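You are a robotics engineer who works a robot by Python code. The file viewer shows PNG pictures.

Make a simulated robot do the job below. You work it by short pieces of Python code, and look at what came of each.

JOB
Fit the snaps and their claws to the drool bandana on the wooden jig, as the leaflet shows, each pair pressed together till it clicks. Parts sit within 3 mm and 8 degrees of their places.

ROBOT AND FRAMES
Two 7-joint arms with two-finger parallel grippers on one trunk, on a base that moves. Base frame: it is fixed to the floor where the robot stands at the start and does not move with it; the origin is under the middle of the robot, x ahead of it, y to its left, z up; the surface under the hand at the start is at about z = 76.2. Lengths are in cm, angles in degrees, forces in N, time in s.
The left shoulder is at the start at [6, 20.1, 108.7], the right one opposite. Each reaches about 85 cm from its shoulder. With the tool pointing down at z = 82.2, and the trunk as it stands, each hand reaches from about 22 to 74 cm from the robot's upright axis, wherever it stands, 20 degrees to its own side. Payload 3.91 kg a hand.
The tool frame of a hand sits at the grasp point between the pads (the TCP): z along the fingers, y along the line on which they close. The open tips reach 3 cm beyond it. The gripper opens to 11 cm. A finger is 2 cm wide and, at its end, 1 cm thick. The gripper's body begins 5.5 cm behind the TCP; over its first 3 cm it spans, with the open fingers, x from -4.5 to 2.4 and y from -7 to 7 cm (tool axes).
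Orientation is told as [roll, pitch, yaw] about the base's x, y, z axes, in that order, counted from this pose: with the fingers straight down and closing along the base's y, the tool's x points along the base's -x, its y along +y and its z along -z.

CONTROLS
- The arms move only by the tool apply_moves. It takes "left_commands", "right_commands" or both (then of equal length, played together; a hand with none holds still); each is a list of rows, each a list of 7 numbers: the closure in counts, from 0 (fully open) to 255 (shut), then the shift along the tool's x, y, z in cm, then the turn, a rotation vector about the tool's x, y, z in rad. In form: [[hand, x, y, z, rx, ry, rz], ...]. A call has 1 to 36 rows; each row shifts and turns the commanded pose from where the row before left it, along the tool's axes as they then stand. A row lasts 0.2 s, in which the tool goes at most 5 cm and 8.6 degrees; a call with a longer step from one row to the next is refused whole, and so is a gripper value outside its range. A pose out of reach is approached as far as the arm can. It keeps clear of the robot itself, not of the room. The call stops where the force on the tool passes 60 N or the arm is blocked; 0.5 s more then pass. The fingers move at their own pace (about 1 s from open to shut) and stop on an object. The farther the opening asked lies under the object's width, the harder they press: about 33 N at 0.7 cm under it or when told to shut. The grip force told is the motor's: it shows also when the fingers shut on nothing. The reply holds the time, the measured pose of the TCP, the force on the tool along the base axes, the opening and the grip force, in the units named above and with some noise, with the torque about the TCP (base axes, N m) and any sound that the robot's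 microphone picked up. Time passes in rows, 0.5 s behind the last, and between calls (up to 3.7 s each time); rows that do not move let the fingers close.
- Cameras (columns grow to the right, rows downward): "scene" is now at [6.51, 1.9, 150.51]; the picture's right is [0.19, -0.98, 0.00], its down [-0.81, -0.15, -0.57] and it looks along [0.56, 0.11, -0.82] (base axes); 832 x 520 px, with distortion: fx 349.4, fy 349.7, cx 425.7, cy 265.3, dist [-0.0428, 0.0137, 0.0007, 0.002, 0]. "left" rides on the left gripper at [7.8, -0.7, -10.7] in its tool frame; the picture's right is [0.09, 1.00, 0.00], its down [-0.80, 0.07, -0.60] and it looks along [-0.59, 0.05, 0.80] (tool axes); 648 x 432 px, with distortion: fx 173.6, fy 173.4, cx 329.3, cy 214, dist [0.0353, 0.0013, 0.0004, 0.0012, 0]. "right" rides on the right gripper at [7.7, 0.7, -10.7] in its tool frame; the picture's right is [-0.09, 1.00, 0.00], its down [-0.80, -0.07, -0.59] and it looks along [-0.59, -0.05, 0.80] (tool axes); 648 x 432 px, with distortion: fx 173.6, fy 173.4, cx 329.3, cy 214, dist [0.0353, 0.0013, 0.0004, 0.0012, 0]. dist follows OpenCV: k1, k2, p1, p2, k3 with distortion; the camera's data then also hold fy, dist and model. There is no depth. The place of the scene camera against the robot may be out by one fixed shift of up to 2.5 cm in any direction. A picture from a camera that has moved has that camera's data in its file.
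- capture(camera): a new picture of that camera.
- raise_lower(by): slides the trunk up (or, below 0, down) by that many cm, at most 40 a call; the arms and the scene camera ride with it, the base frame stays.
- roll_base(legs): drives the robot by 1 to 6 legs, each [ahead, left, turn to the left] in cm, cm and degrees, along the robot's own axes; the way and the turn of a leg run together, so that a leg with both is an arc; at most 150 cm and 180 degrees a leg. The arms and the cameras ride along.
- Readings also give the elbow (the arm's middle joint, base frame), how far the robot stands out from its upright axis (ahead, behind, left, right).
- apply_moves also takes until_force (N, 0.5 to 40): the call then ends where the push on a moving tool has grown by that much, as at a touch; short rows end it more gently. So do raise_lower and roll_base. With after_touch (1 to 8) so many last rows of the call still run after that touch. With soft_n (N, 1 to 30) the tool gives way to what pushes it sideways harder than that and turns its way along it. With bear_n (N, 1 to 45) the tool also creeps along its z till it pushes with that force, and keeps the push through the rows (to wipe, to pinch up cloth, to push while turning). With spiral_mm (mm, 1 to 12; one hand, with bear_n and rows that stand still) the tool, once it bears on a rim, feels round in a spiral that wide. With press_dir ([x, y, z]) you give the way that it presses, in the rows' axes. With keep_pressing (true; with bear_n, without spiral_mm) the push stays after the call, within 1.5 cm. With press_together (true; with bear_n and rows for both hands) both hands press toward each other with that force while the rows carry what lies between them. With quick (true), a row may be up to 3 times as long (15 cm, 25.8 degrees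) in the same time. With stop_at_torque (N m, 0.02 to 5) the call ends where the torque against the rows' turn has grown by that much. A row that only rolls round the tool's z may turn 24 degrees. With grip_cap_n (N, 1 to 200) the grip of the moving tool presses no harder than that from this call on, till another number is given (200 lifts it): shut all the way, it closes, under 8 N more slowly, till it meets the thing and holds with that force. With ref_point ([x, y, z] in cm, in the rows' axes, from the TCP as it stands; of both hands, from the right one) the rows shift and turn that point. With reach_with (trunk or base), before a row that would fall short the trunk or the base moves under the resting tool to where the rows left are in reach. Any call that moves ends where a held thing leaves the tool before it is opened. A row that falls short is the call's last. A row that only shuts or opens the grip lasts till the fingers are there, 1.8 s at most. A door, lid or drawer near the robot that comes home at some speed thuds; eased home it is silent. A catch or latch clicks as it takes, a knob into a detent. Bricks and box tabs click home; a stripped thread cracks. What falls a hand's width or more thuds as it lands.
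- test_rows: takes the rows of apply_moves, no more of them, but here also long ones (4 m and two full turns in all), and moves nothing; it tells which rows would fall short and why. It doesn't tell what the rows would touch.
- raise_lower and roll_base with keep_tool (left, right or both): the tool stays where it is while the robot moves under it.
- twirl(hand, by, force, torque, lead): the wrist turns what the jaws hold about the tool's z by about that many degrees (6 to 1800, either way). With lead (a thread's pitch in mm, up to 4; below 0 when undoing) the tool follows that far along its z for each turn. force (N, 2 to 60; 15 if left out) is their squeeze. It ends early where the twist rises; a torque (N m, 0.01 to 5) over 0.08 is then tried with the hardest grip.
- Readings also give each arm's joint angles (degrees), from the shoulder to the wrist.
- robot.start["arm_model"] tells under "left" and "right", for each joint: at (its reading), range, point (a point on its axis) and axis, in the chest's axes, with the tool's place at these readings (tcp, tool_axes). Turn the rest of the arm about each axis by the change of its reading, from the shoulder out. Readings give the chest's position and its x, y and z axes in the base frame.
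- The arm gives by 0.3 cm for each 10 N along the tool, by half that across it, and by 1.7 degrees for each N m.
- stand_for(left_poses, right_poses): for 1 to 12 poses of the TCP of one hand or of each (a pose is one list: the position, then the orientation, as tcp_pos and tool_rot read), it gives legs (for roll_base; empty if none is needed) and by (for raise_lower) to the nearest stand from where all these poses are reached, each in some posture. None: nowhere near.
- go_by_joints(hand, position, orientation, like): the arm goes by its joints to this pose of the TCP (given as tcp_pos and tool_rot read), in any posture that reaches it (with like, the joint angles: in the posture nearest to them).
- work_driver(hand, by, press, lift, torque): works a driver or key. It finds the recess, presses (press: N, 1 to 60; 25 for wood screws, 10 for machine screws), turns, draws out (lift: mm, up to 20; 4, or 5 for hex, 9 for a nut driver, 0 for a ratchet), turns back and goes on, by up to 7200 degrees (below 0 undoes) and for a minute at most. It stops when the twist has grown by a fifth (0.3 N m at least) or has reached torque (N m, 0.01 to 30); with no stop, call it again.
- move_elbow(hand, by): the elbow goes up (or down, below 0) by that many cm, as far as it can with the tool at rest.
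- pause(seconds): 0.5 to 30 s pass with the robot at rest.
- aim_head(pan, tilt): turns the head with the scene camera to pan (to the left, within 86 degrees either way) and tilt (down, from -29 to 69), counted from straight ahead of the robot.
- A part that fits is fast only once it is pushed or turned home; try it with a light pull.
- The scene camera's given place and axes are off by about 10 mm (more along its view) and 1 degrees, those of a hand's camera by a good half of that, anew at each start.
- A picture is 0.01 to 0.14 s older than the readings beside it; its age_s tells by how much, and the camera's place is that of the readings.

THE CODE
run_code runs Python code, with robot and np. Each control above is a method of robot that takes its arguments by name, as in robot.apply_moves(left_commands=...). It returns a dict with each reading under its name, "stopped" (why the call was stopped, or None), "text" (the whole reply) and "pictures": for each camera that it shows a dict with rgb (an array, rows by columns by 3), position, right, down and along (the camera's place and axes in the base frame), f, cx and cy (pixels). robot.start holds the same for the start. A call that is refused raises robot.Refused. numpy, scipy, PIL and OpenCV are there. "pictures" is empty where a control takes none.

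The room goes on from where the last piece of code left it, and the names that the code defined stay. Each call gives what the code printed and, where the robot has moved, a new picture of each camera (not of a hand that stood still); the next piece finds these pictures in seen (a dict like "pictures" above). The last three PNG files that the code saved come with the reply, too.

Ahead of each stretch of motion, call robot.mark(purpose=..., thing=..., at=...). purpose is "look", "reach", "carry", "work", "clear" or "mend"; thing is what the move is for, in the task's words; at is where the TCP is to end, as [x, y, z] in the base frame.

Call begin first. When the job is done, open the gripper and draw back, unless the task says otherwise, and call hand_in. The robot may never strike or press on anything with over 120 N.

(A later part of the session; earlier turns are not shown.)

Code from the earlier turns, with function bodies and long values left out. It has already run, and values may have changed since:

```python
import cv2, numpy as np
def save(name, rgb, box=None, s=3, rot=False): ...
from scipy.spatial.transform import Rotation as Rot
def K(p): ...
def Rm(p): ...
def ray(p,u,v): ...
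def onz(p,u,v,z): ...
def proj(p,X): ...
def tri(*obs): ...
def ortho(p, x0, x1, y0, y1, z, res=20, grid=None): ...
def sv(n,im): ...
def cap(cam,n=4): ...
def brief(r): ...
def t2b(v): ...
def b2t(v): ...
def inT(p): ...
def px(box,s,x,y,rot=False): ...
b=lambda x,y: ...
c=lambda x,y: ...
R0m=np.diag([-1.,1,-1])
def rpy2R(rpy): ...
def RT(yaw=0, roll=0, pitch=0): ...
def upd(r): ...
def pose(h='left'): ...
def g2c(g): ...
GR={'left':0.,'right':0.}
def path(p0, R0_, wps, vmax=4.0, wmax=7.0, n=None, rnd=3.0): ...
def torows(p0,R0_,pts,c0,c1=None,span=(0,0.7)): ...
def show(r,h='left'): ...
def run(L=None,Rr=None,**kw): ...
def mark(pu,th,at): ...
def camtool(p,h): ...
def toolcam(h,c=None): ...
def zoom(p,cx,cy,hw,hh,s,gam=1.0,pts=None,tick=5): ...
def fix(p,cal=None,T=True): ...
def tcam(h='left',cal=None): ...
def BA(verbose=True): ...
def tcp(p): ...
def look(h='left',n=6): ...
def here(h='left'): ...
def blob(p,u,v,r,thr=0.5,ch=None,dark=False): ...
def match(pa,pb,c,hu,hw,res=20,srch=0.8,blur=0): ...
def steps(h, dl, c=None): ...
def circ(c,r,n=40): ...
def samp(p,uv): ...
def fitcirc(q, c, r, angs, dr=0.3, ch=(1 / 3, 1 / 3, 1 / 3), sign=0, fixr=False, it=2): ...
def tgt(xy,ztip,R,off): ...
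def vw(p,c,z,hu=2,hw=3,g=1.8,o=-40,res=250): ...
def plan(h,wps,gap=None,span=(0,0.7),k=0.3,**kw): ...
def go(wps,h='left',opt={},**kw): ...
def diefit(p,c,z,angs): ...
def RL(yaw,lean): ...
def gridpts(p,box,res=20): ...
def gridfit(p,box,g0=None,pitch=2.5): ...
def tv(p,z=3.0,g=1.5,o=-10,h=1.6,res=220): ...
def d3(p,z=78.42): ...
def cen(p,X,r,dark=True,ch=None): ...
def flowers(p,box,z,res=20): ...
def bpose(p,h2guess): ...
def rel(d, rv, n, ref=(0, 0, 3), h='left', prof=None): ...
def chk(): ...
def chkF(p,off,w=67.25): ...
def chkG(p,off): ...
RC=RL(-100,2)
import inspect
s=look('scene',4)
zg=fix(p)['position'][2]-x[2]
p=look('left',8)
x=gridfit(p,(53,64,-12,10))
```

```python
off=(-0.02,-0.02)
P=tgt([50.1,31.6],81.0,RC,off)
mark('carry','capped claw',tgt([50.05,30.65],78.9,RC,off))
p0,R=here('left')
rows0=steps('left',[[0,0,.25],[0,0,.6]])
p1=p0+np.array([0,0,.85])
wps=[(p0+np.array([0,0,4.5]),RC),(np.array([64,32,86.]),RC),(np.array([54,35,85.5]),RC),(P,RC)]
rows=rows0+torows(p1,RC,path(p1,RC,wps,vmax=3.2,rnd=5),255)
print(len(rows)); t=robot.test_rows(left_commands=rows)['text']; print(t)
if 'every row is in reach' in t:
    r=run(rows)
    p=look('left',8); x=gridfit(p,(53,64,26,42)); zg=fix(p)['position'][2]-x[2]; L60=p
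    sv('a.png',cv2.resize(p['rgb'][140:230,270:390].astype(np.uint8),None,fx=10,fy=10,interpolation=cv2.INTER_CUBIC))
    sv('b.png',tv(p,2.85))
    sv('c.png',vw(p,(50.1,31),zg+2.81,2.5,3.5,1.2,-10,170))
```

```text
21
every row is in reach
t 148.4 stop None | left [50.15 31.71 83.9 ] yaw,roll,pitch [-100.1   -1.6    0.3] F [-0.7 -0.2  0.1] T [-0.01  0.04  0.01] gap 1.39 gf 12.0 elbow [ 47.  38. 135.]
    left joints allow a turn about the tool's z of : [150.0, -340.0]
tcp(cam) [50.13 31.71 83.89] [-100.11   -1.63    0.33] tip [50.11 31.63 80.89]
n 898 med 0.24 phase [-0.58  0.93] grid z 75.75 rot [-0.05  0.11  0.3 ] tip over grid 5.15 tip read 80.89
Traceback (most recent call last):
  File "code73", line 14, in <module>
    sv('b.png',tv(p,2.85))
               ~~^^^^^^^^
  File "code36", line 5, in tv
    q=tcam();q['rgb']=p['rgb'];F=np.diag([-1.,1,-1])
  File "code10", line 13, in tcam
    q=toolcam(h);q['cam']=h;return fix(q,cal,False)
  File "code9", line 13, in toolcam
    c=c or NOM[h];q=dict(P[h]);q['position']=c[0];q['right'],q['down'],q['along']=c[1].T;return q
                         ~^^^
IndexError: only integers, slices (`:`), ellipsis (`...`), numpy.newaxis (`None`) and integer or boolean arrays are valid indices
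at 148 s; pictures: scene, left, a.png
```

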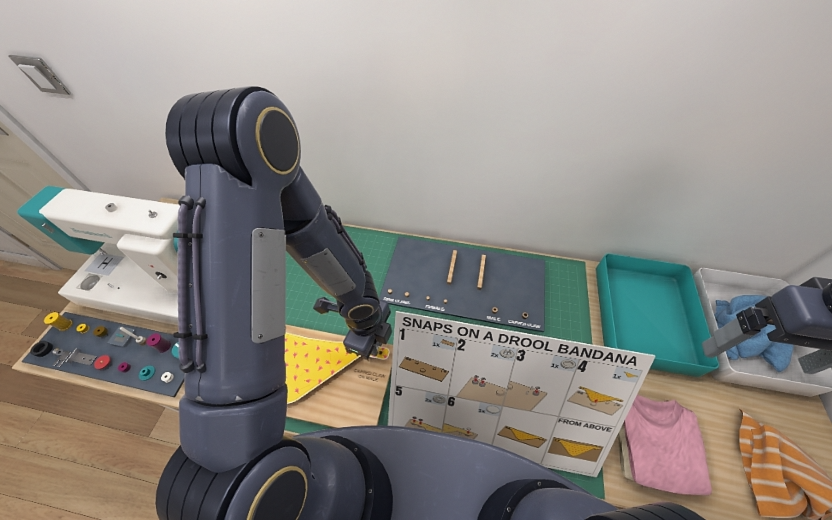

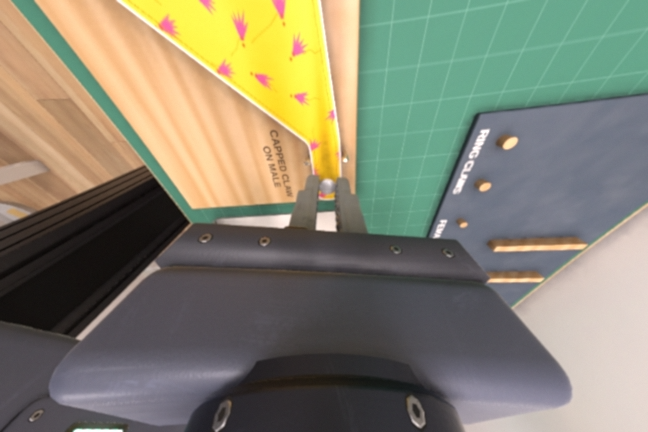

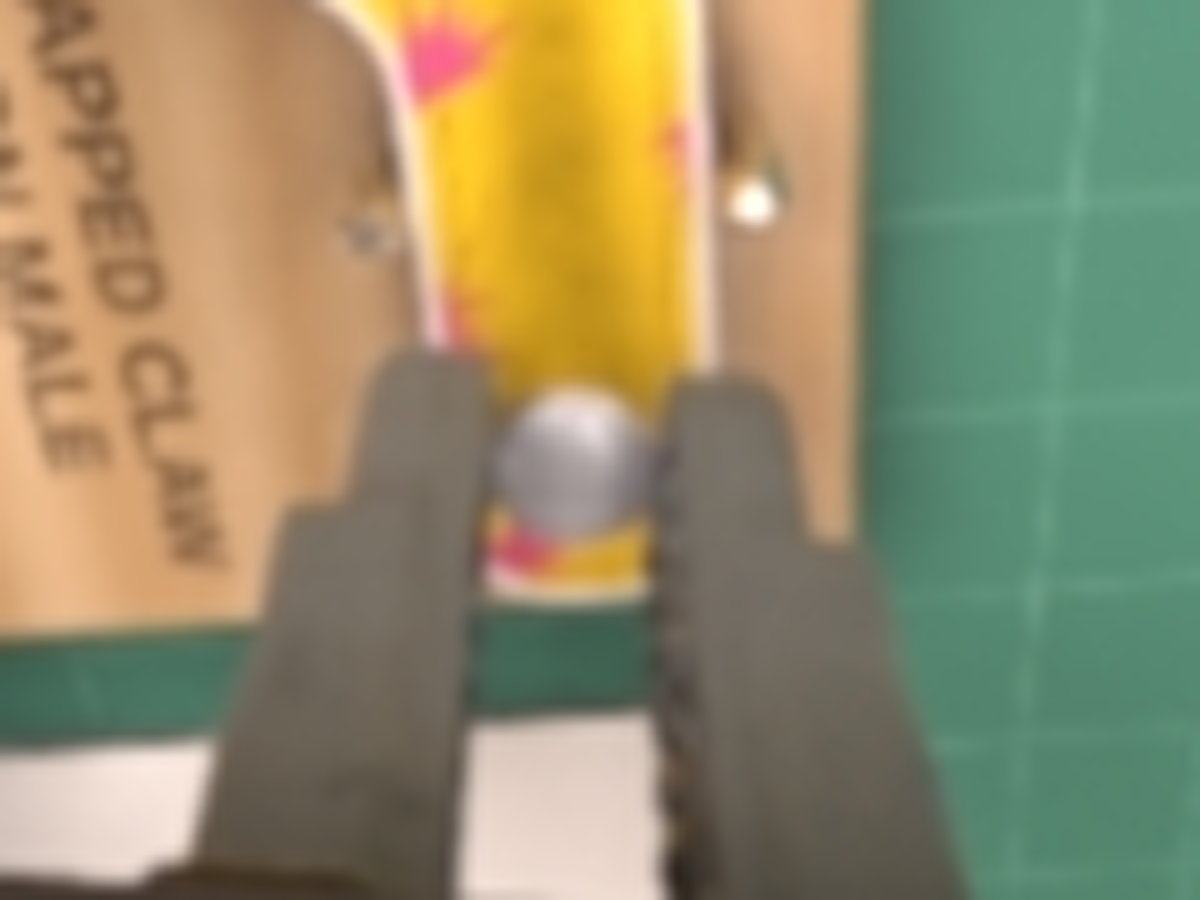

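```python
P=robot.start['pictures']
sv('b.png',tv(p,2.85))
s=look('scene',10);S60=s
sv('a.png',cv2.resize(s['rgb'][290:390,320:430].astype(np.uint8),None,fx=10,fy=10,interpolation=cv2.INTER_CUBIC))
sv('c.png',vw(p,(50.1,31),zg+2.81,3.5,4.5,1.0,0,130))
import re
for k in sorted([k for k in globals() if re.fullmatch(r'L\d+[a-z]?',k)],key=lambda k:int(re.findall(r'\d+',k)[0])):
    v=globals()[k]
    if isinstance(v,dict) and 'rgb' in v:
        try:
            t,R=tcp(v);print(k,(t+R@[0,0,3]).round(2),Rot.from_matrix(R@R0m).as_euler('zxy',degrees=True).round(1))
        except Exception as e: print(k,e)
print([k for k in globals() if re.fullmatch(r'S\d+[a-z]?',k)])
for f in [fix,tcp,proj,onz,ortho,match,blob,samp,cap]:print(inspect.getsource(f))
```

```text
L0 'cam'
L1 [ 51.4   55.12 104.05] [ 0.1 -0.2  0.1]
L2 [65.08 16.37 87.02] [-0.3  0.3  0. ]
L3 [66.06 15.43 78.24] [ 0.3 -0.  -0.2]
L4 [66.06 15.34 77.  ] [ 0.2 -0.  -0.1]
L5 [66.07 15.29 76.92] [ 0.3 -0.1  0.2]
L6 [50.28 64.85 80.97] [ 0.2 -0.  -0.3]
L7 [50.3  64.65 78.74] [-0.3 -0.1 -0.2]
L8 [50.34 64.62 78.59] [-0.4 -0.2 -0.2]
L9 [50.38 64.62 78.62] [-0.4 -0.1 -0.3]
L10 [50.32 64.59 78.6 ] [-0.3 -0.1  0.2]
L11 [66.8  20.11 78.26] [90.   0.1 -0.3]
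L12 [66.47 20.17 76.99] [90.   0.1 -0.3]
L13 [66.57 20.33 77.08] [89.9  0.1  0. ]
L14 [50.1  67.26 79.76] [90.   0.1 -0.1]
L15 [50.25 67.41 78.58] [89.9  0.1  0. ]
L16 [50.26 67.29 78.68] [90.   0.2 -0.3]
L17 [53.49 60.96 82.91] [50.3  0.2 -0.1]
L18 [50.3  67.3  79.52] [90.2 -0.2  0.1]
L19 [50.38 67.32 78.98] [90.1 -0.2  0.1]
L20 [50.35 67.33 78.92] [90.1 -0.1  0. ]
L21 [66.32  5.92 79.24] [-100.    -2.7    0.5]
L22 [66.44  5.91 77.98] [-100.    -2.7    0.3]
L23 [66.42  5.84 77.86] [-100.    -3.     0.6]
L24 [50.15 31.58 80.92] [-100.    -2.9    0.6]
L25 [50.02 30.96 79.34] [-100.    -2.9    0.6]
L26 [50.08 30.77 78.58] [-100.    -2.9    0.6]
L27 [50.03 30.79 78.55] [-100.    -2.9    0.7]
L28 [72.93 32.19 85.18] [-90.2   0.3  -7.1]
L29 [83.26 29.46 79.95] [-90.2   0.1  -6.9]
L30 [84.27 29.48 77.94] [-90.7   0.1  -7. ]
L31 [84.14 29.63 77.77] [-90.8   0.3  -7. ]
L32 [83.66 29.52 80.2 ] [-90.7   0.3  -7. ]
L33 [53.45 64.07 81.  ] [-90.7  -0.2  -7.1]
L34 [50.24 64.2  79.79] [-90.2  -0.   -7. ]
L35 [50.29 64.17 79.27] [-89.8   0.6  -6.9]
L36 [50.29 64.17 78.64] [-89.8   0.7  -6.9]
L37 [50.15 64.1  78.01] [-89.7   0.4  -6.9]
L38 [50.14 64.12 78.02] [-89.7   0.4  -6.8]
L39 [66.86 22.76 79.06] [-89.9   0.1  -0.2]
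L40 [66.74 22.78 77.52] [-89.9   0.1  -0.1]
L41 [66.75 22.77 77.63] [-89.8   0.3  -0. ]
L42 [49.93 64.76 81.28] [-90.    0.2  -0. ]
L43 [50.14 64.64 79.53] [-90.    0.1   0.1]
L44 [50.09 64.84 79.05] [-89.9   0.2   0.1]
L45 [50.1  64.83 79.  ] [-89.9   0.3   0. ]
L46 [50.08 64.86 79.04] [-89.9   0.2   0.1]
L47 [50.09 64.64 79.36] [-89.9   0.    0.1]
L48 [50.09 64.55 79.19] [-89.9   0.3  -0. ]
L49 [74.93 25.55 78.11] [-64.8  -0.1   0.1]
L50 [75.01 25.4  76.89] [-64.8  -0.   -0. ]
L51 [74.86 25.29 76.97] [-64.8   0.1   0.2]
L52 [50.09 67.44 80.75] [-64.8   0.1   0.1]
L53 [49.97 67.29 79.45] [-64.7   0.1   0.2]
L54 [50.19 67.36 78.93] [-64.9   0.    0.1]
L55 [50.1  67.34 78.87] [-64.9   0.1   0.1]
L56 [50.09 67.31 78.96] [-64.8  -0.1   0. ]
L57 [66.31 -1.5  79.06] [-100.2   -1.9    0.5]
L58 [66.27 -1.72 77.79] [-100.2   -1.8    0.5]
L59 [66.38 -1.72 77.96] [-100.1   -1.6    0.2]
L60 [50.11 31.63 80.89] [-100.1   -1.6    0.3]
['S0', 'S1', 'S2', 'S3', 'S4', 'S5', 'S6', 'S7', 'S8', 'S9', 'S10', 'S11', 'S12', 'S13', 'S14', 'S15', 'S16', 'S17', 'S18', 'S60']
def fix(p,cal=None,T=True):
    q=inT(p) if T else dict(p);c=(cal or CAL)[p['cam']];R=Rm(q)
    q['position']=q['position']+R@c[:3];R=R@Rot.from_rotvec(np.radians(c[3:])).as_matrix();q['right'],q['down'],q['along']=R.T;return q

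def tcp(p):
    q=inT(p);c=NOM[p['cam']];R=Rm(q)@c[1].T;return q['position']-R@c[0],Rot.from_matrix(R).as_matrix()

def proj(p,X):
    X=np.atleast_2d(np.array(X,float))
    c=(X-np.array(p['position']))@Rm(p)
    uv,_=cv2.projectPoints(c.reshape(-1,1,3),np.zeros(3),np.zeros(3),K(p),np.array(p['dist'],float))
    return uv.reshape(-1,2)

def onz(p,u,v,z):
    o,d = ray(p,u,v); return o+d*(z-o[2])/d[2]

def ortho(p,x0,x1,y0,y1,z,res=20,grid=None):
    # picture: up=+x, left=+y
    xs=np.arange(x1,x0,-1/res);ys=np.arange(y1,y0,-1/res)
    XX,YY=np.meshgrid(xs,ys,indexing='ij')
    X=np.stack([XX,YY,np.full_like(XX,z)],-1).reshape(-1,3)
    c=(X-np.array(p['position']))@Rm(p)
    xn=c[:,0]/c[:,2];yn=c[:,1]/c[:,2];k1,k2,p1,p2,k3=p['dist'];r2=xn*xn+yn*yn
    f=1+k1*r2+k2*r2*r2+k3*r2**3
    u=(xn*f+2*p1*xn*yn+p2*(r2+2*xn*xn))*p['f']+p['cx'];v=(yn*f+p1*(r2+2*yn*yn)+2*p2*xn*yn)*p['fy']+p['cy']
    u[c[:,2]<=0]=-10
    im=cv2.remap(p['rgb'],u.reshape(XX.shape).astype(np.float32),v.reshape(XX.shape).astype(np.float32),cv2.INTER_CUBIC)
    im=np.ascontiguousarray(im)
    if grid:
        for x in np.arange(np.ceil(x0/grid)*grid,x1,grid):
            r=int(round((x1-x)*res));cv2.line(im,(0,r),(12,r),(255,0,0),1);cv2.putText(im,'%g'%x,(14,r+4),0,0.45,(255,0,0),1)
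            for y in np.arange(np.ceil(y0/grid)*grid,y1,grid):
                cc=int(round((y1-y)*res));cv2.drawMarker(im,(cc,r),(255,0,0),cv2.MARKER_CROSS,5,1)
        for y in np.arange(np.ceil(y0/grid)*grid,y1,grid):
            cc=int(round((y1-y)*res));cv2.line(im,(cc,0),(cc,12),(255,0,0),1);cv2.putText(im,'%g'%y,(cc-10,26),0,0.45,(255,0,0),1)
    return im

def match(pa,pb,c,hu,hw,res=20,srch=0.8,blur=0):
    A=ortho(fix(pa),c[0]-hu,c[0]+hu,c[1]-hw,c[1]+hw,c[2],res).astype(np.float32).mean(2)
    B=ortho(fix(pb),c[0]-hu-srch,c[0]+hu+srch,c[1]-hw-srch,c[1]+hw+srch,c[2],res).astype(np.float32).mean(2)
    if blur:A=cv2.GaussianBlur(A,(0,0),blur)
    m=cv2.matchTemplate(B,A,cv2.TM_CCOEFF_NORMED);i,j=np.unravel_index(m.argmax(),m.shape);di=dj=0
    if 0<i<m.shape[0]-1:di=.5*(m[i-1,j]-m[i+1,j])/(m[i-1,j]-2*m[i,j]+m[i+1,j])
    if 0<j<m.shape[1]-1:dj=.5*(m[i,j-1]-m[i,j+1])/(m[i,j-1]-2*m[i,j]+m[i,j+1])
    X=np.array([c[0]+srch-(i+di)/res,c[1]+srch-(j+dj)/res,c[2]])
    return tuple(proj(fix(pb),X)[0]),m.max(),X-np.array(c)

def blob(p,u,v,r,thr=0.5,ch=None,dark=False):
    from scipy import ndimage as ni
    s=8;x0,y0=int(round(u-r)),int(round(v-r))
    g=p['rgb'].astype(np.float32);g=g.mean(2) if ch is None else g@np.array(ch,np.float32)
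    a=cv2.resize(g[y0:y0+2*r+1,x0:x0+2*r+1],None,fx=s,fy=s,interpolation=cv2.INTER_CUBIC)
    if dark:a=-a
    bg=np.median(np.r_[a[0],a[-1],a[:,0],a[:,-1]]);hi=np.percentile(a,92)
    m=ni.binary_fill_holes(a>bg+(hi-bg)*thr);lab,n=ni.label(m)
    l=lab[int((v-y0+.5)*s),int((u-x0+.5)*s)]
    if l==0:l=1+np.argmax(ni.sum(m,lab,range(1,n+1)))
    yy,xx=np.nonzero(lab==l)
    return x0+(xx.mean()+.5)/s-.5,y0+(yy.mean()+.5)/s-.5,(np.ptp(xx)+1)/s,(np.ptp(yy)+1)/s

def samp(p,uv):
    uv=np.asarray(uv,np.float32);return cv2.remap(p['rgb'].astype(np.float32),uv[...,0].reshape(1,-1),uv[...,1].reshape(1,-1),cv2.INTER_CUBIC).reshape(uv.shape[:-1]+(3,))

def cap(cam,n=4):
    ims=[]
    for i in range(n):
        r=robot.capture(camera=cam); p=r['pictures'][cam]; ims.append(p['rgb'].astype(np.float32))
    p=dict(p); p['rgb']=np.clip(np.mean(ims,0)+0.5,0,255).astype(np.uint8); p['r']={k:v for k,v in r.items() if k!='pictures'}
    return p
at 148 s; pictures: b.png, a.png, c.png
```

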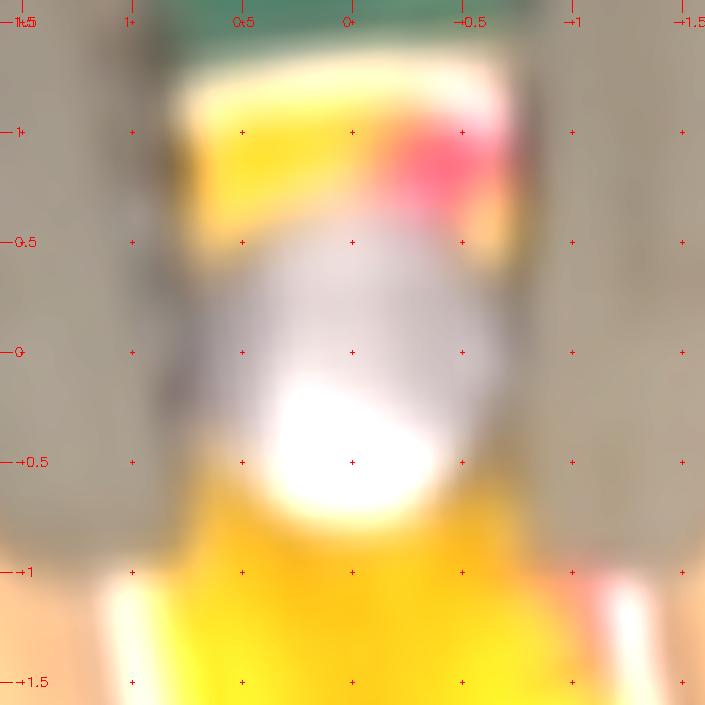

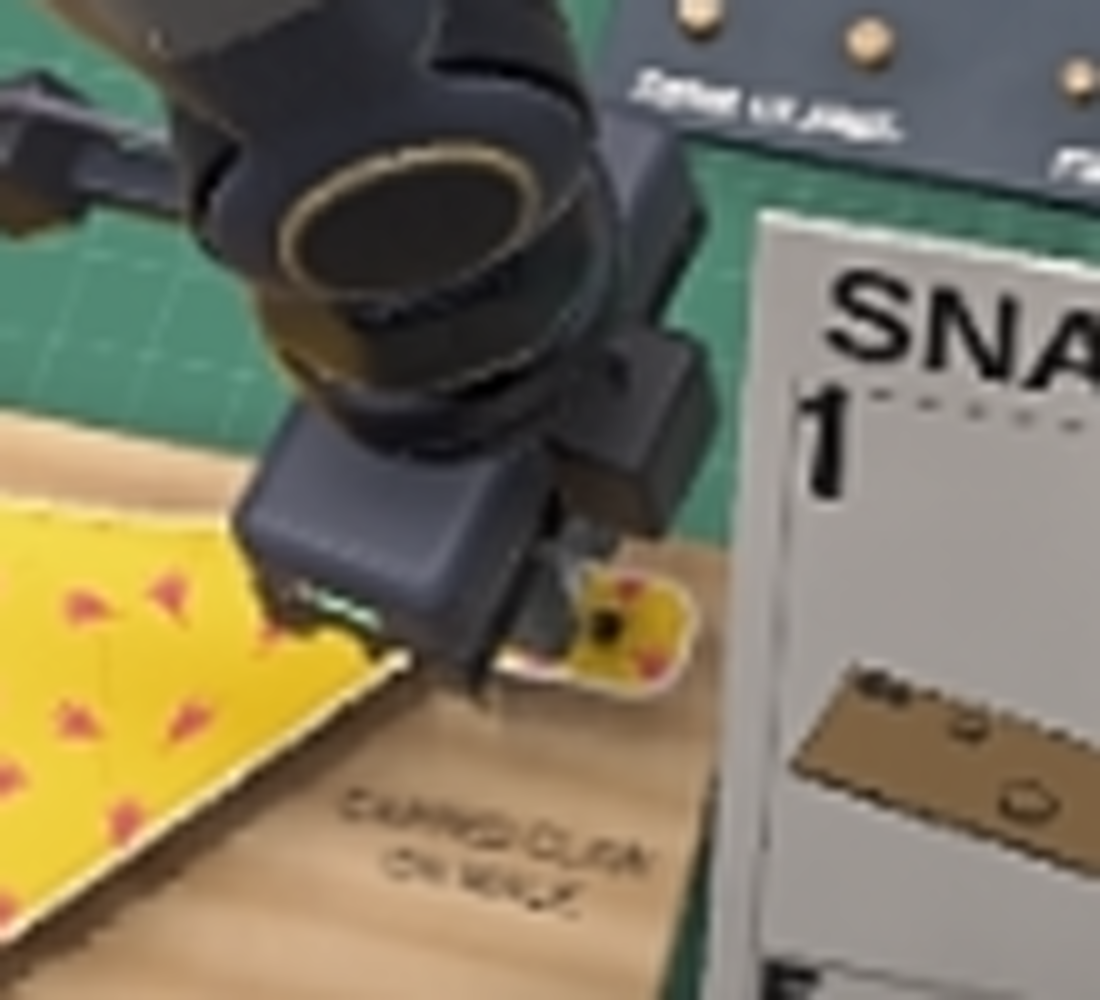

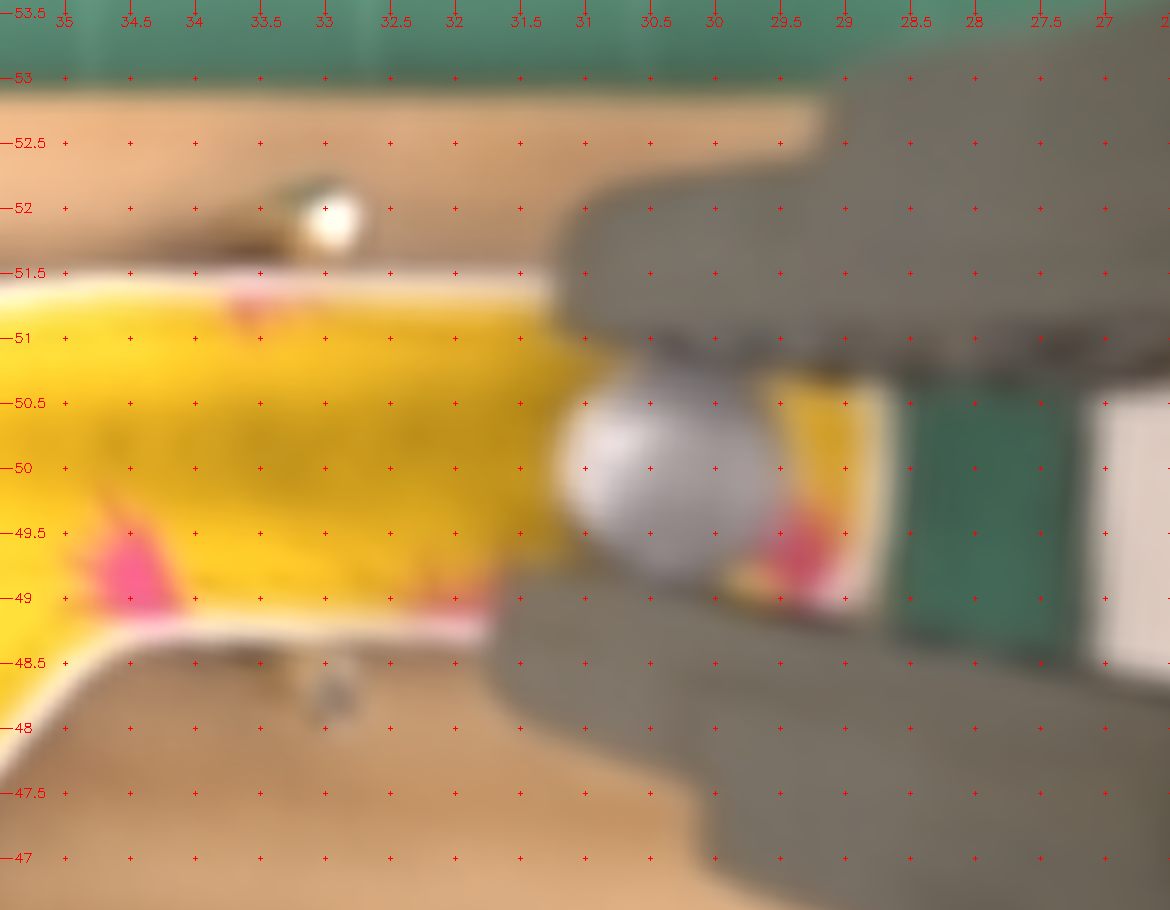

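```python
def gfix(p,box=(53,64,26,42),ph=(-0.55,0.95),Z=75.8):
    # camera placed by the mat grid
    x=gridfit(p,box);q=fix(p);o=q['position'].copy()
    e=[(x[a]-o[a]+1.25)%2.5-1.25 for a in(0,1)]
    q['position']=np.array([o[0]+e[0]-ph[0],o[1]+e[1]-ph[1],Z+x[2]])
    Rx=Rot.from_rotvec(x[3:])
    for k in('right','down','along'):q[k]=Rx.apply(q[k])
    t,R=tcp(p);q['tip']=q['position']+Rx.apply(t+R@[0,0,3]-o);q['R']=Rx.as_matrix()@R
    return q
Q={}
ims=[]
for k in['L24','L25','L26','L27','L60']:
    q=gfix(globals()[k]);Q[k]=q;print(k,q['tip'].round(2))
    ims.append(ortho(q,47.5,53,28,34.5,75.8+2.6,90,.5))
ims.append(ims[-1]*0)
sv('a.png',np.vstack([np.hstack(ims[:3]),np.hstack(ims[3:])]))
ims=[ortho(q,47.5,53,31.5,35,75.8+3.5,100,.5) for q in Q.values()]
sv('b.png',np.hstack(ims))
```

```text
n 916 med 0.26 phase [-0.44  1.01] grid z 75.87 rot [-0.26  0.14  0.27] tip over grid 5.09 tip read 80.92
L24 [50.26 31.58 80.89]
n 889 med 0.22 phase [-0.45  0.93] grid z 75.76 rot [-0.2   0.13  0.27] tip over grid 3.61 tip read 79.34
L25 [50.13 30.89 79.41]
n 853 med 0.21 phase [-0.5   0.97] grid z 75.85 rot [-0.11  0.12  0.32] tip over grid 2.74 tip read 78.58
L26 [50.14 30.76 78.54]
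n 854 med 0.22 phase [-0.49  1.01] grid z 75.88 rot [-0.12  0.12  0.3 ] tip over grid 2.69 tip read 78.55
L27 [50.11 30.81 78.49]
n 898 med 0.24 phase [-0.58  0.93] grid z 75.75 rot [-0.05  0.11  0.3 ] tip over grid 5.15 tip read 80.89
L60 [50.1  31.59 80.95]
at 148 s; pictures: a.png, b.png
```

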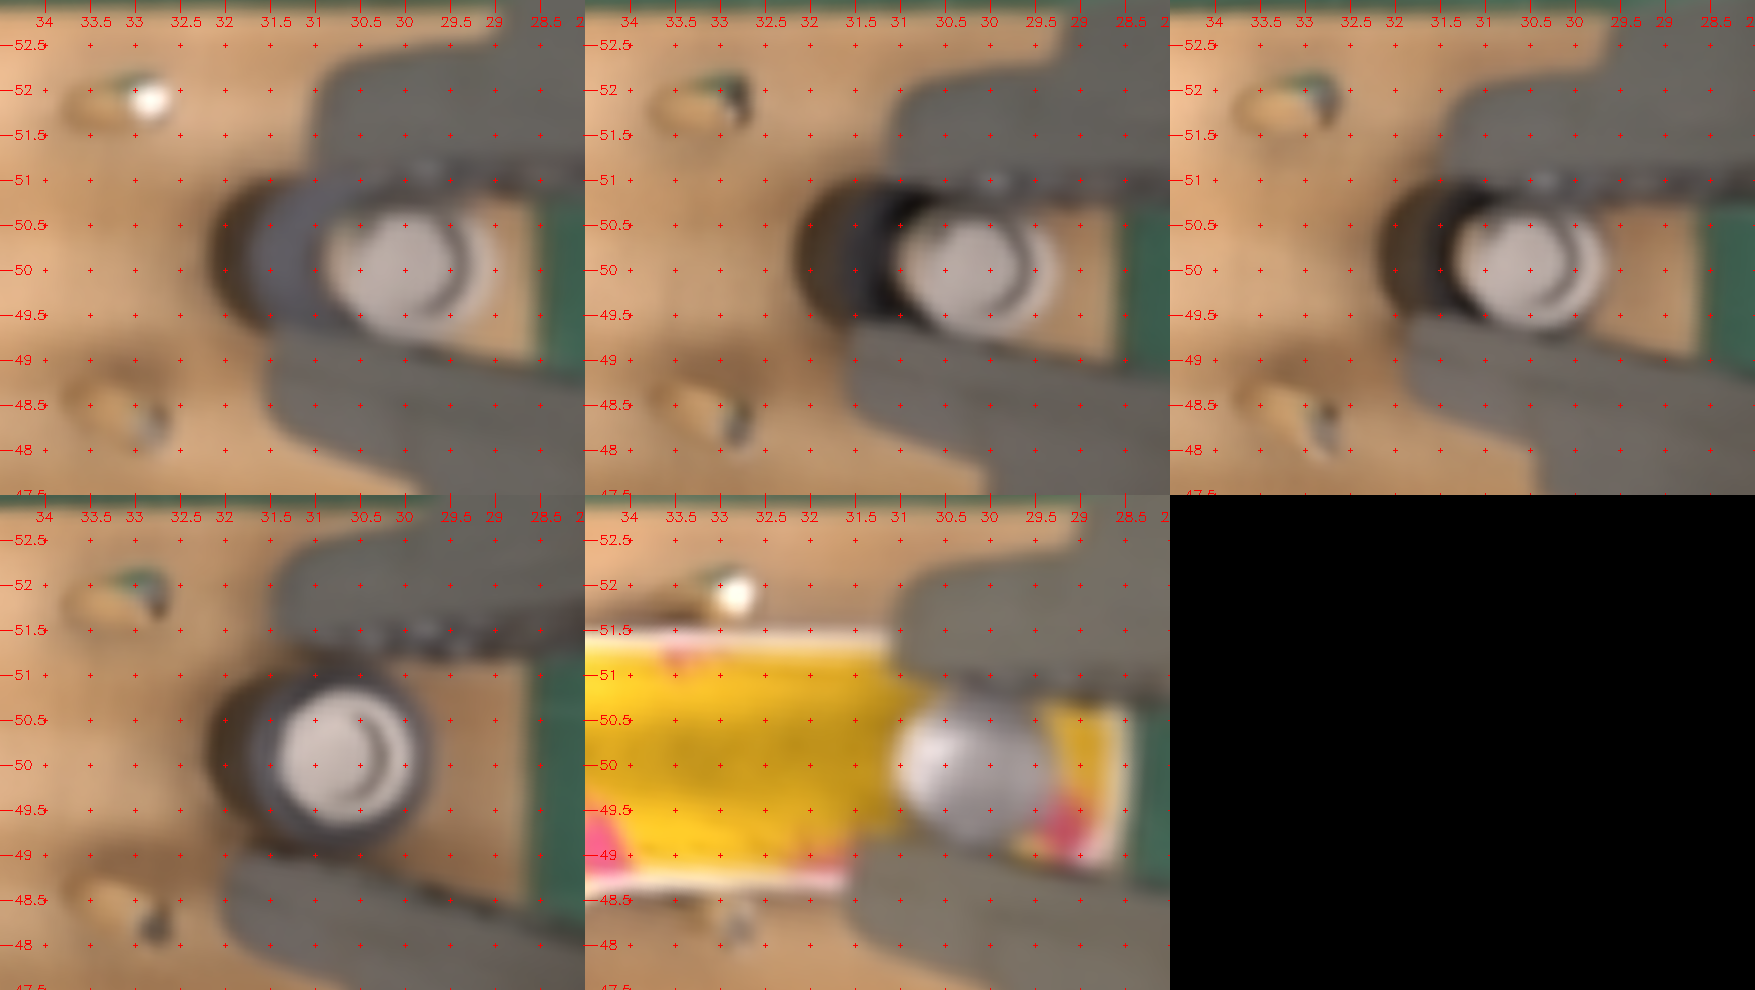

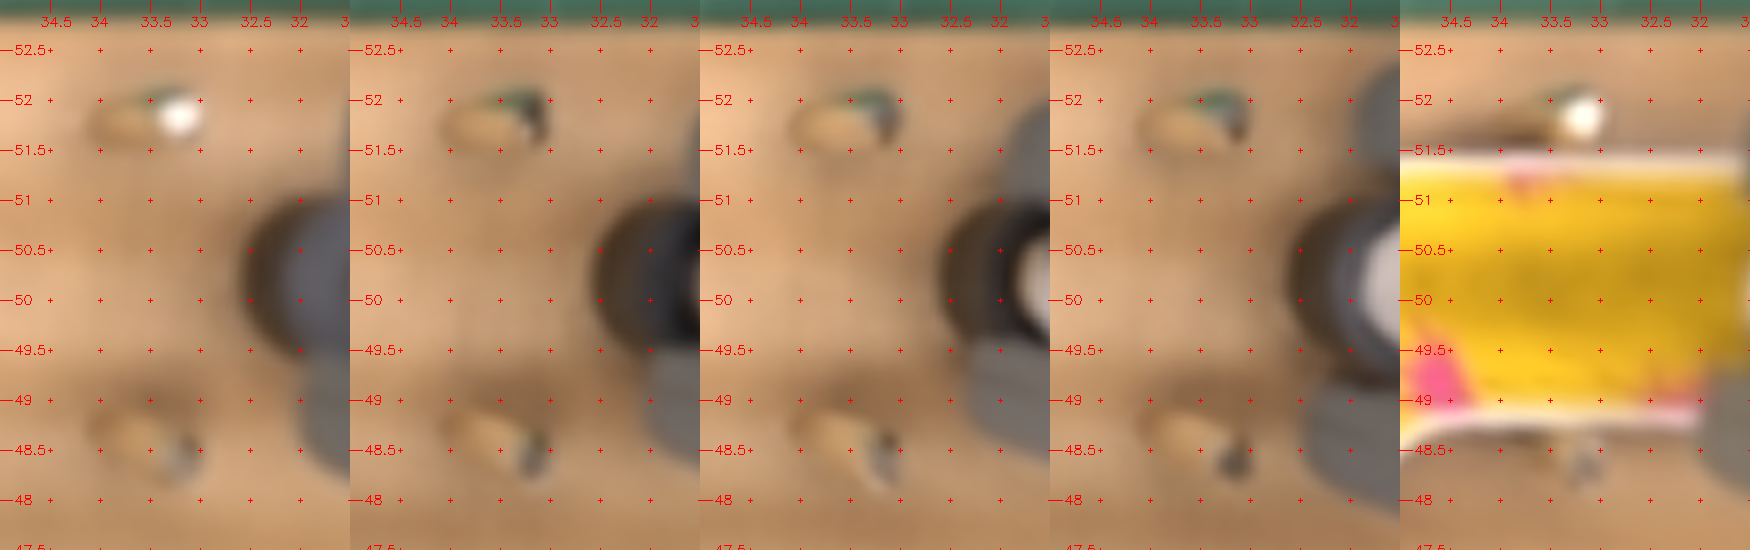

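```python
r=run(steps('left',[[.01,-.35,-.3],[.01,-.4,-.5],[0,-.16,-.45],[0,0,-.2]]),until_force=3)
p=look('left',8); L61=p; q=gfix(p); Q['L61']=q; print(q['tip'].round(3))
sv('b.png',np.hstack([ortho(Q['L27'],47.5,53,28,34.5,75.8+2.6,120,.5),ortho(q,47.5,53,28,34.5,q['tip'][2]+.15,120,.5)]))
s=look('scene',8)
sv('a.png',cv2.resize(s['rgb'][290:390,320:430].astype(np.uint8),None,fx=10,fy=10,interpolation=cv2.INTER_CUBIC))
sv('c.png',ortho(q,47.5,53,28,34.5,75.8+2.81,160,.5))
```

```text
t 149.6 stop None | left [50.16 30.65 82.51] yaw,roll,pitch [-100.1   -1.7    0.2] F [-0.1 -0.   0.3] T [-0.03 -0.02  0.  ] gap 1.39 gf 12.8 elbow [ 49.  36. 134.]
    left joints allow a turn about the tool's z of : [150.0, -340.0]
tcp(cam) [50.13 30.77 82.63] [-100.21   -1.63    0.26] tip [50.12 30.68 79.63]
n 872 med 0.23 phase [-0.53  0.94] grid z 75.89 rot [-0.11  0.13  0.34] tip over grid 3.76 tip read 79.63
[50.151 30.647 79.556]
at 150 s; pictures: scene, left, b.png, a.png, c.png
```

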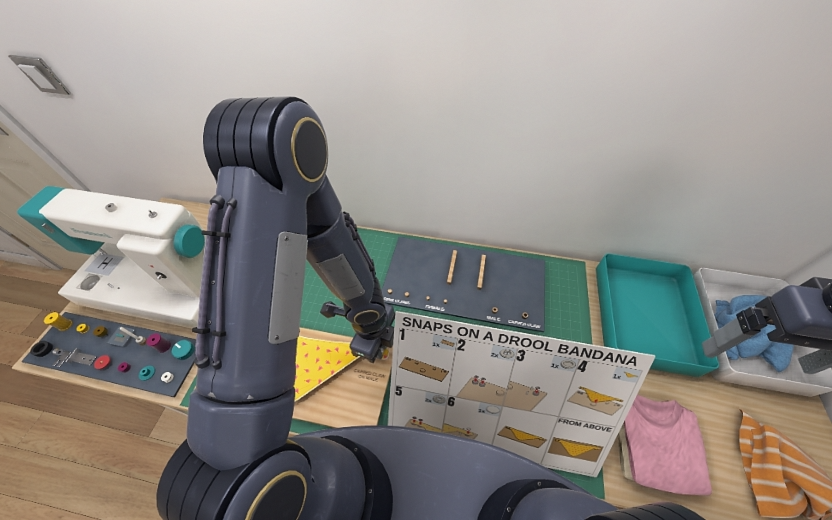

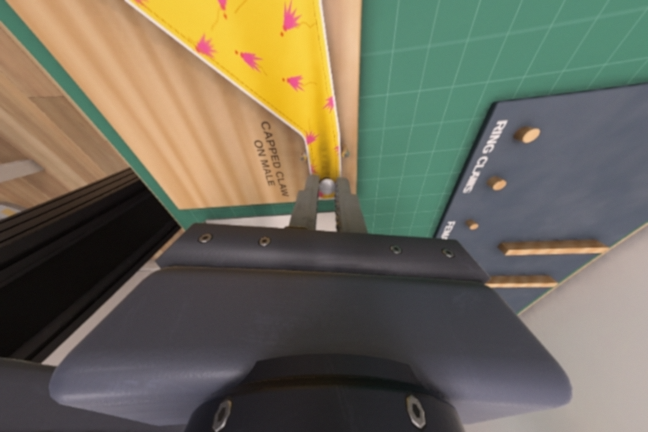

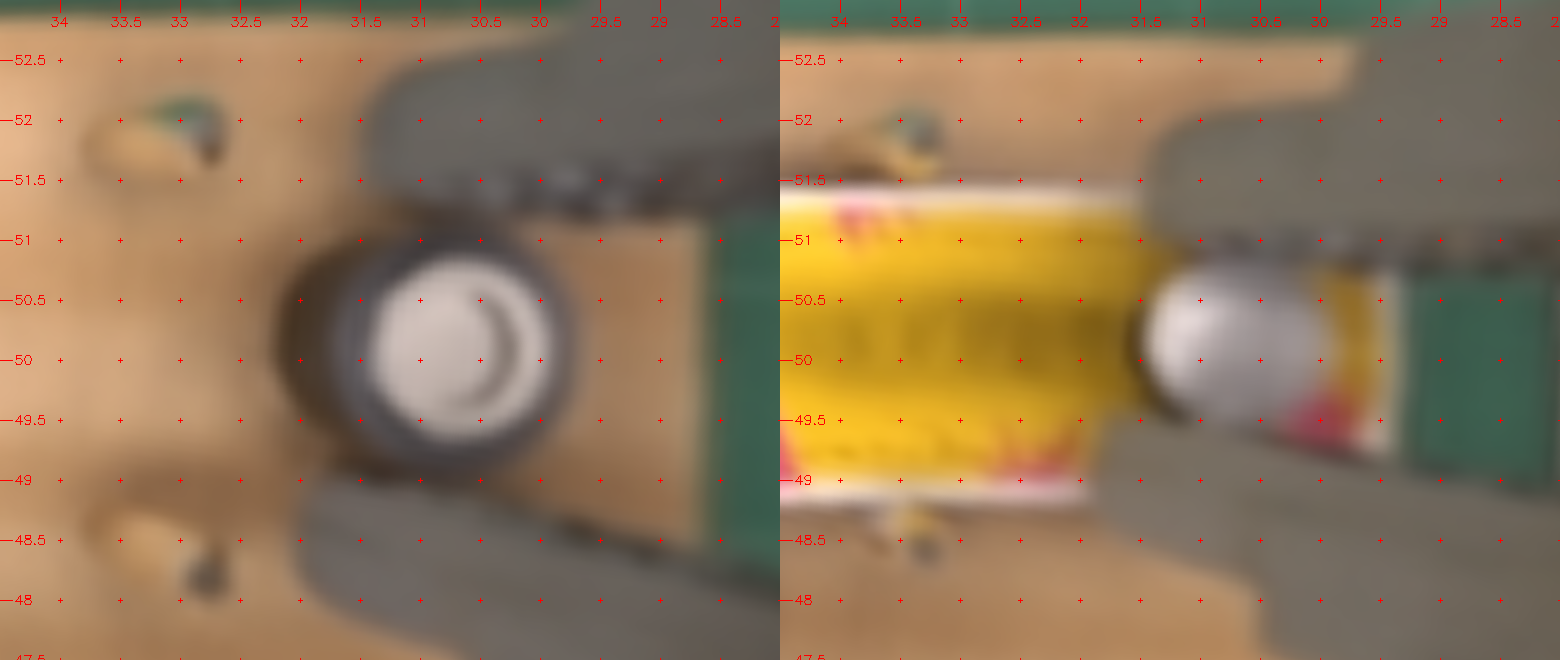

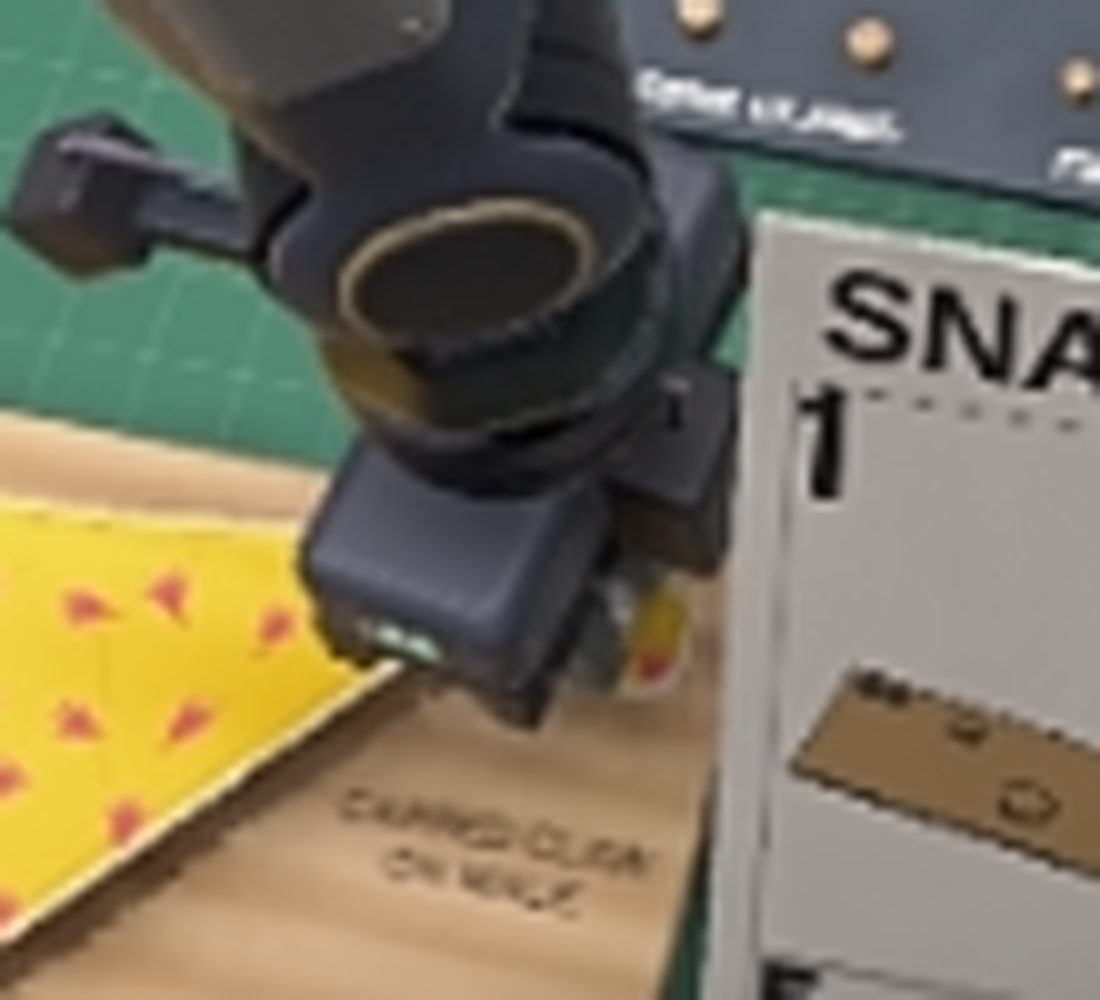

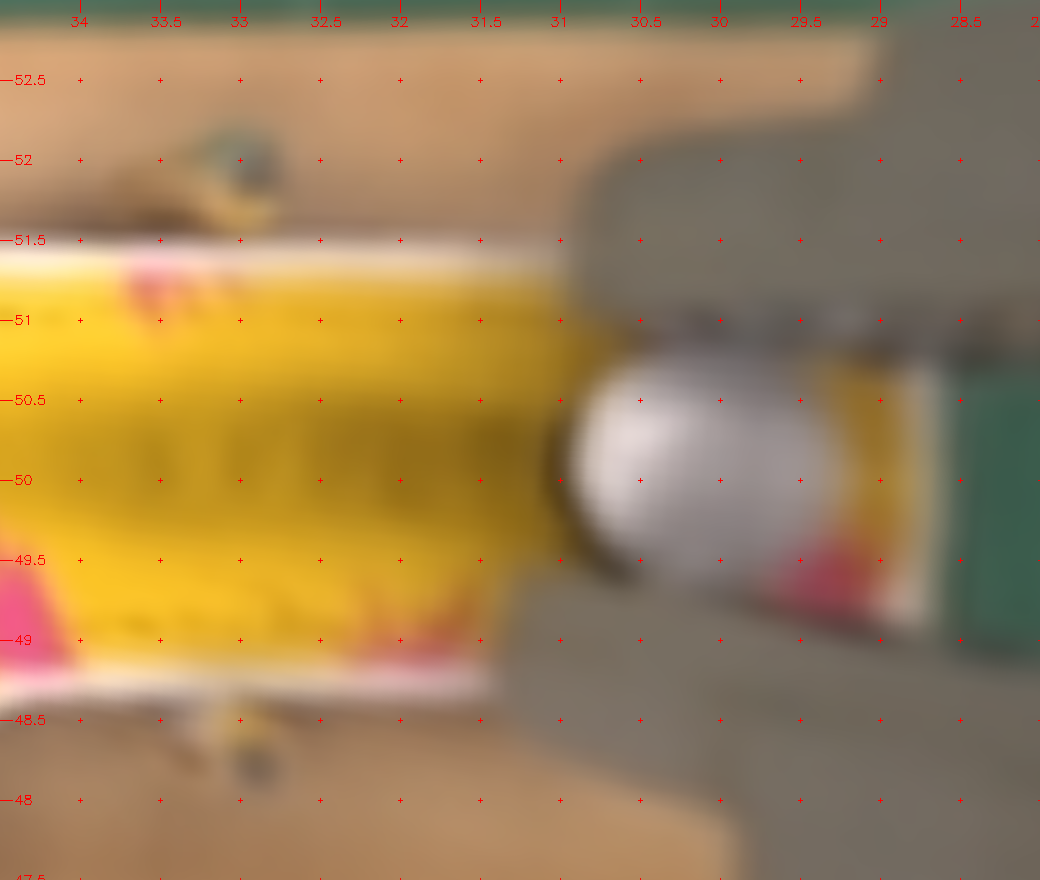

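```python
r=run(steps('left',[[-.02,0,-.12],[-.02,0,-.1]]+[[0,0,-.06]]*12),until_force=2)
print(r['text'][-600:])
p=look('left',8); L62=p; q=gfix(p); Q['L62']=q; print(q['tip'].round(3))
sv('b.png',np.hstack([tv(L61,2.85,1.1,0),tv(p,2.85,1.1,0)]))
sv('c.png',ortho(q,47.5,53,28,34.5,q['tip'][2]+.15,160,.5))
```

```text
t 152.3 stop stopped in row 11 (left hand): the force on the tool changed by as much as was asked; the commanded pose now lies on the row's line, as far along as the tool got | left [50.   30.64 81.96] yaw,roll,pitch [-100.2   -1.5    0.2] F [0.5 0.2 0.3] T [ 0.06 -0.02  0.03] gap 1.39 gf 12.5 elbow [ 49.  35. 133.]
    left joints allow a turn about the tool's z of : [150.0, -340.0]
    heard : snap
    stopped in row 11 (left hand) : the force on the tool changed by as much as was asked; the commanded pose now lies on the row's line, as far along as the tool got
 [-16.3, -6.9, -33.9, 109.5, -24.3, 71.5, -10.7]
right_elbow: [14.91, -20.71, 145.49]
left joints allow a turn about the tool's z of: [150.0, -340.0]
trunk travel left (down, up): [-58.6, 0.4]
robot x, y, heading: [16.66, 12.4, -7.0]
stands out: [41.0, 28.7, 28.7, 45.3]
chest position: [16.63, 12.1, 114.22]
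chest axes: [[0.993, -0.1178, -0.0014], [0.1178, 0.993, 0.0006], [0.0013, -0.0007, 1.0]]
head pan, tilt: [10.8, 55.4]
heard: snap
stopped in row 11 (left hand): the force on the tool changed by as much as was asked; the commanded pose now lies on the row's line, as far along as the tool got
tcp(cam) [50.02 30.73 82.03] [-100.11   -1.45    0.25] tip [50.01 30.66 79.03]
n 883 med 0.24 phase [-0.52  1.01] grid z 75.93 rot [-0.16  0.11  0.28] tip over grid 3.12 tip read 79.03
[50.05  30.676 78.922]
at 152 s; pictures: scene, left, b.png, c.png
```

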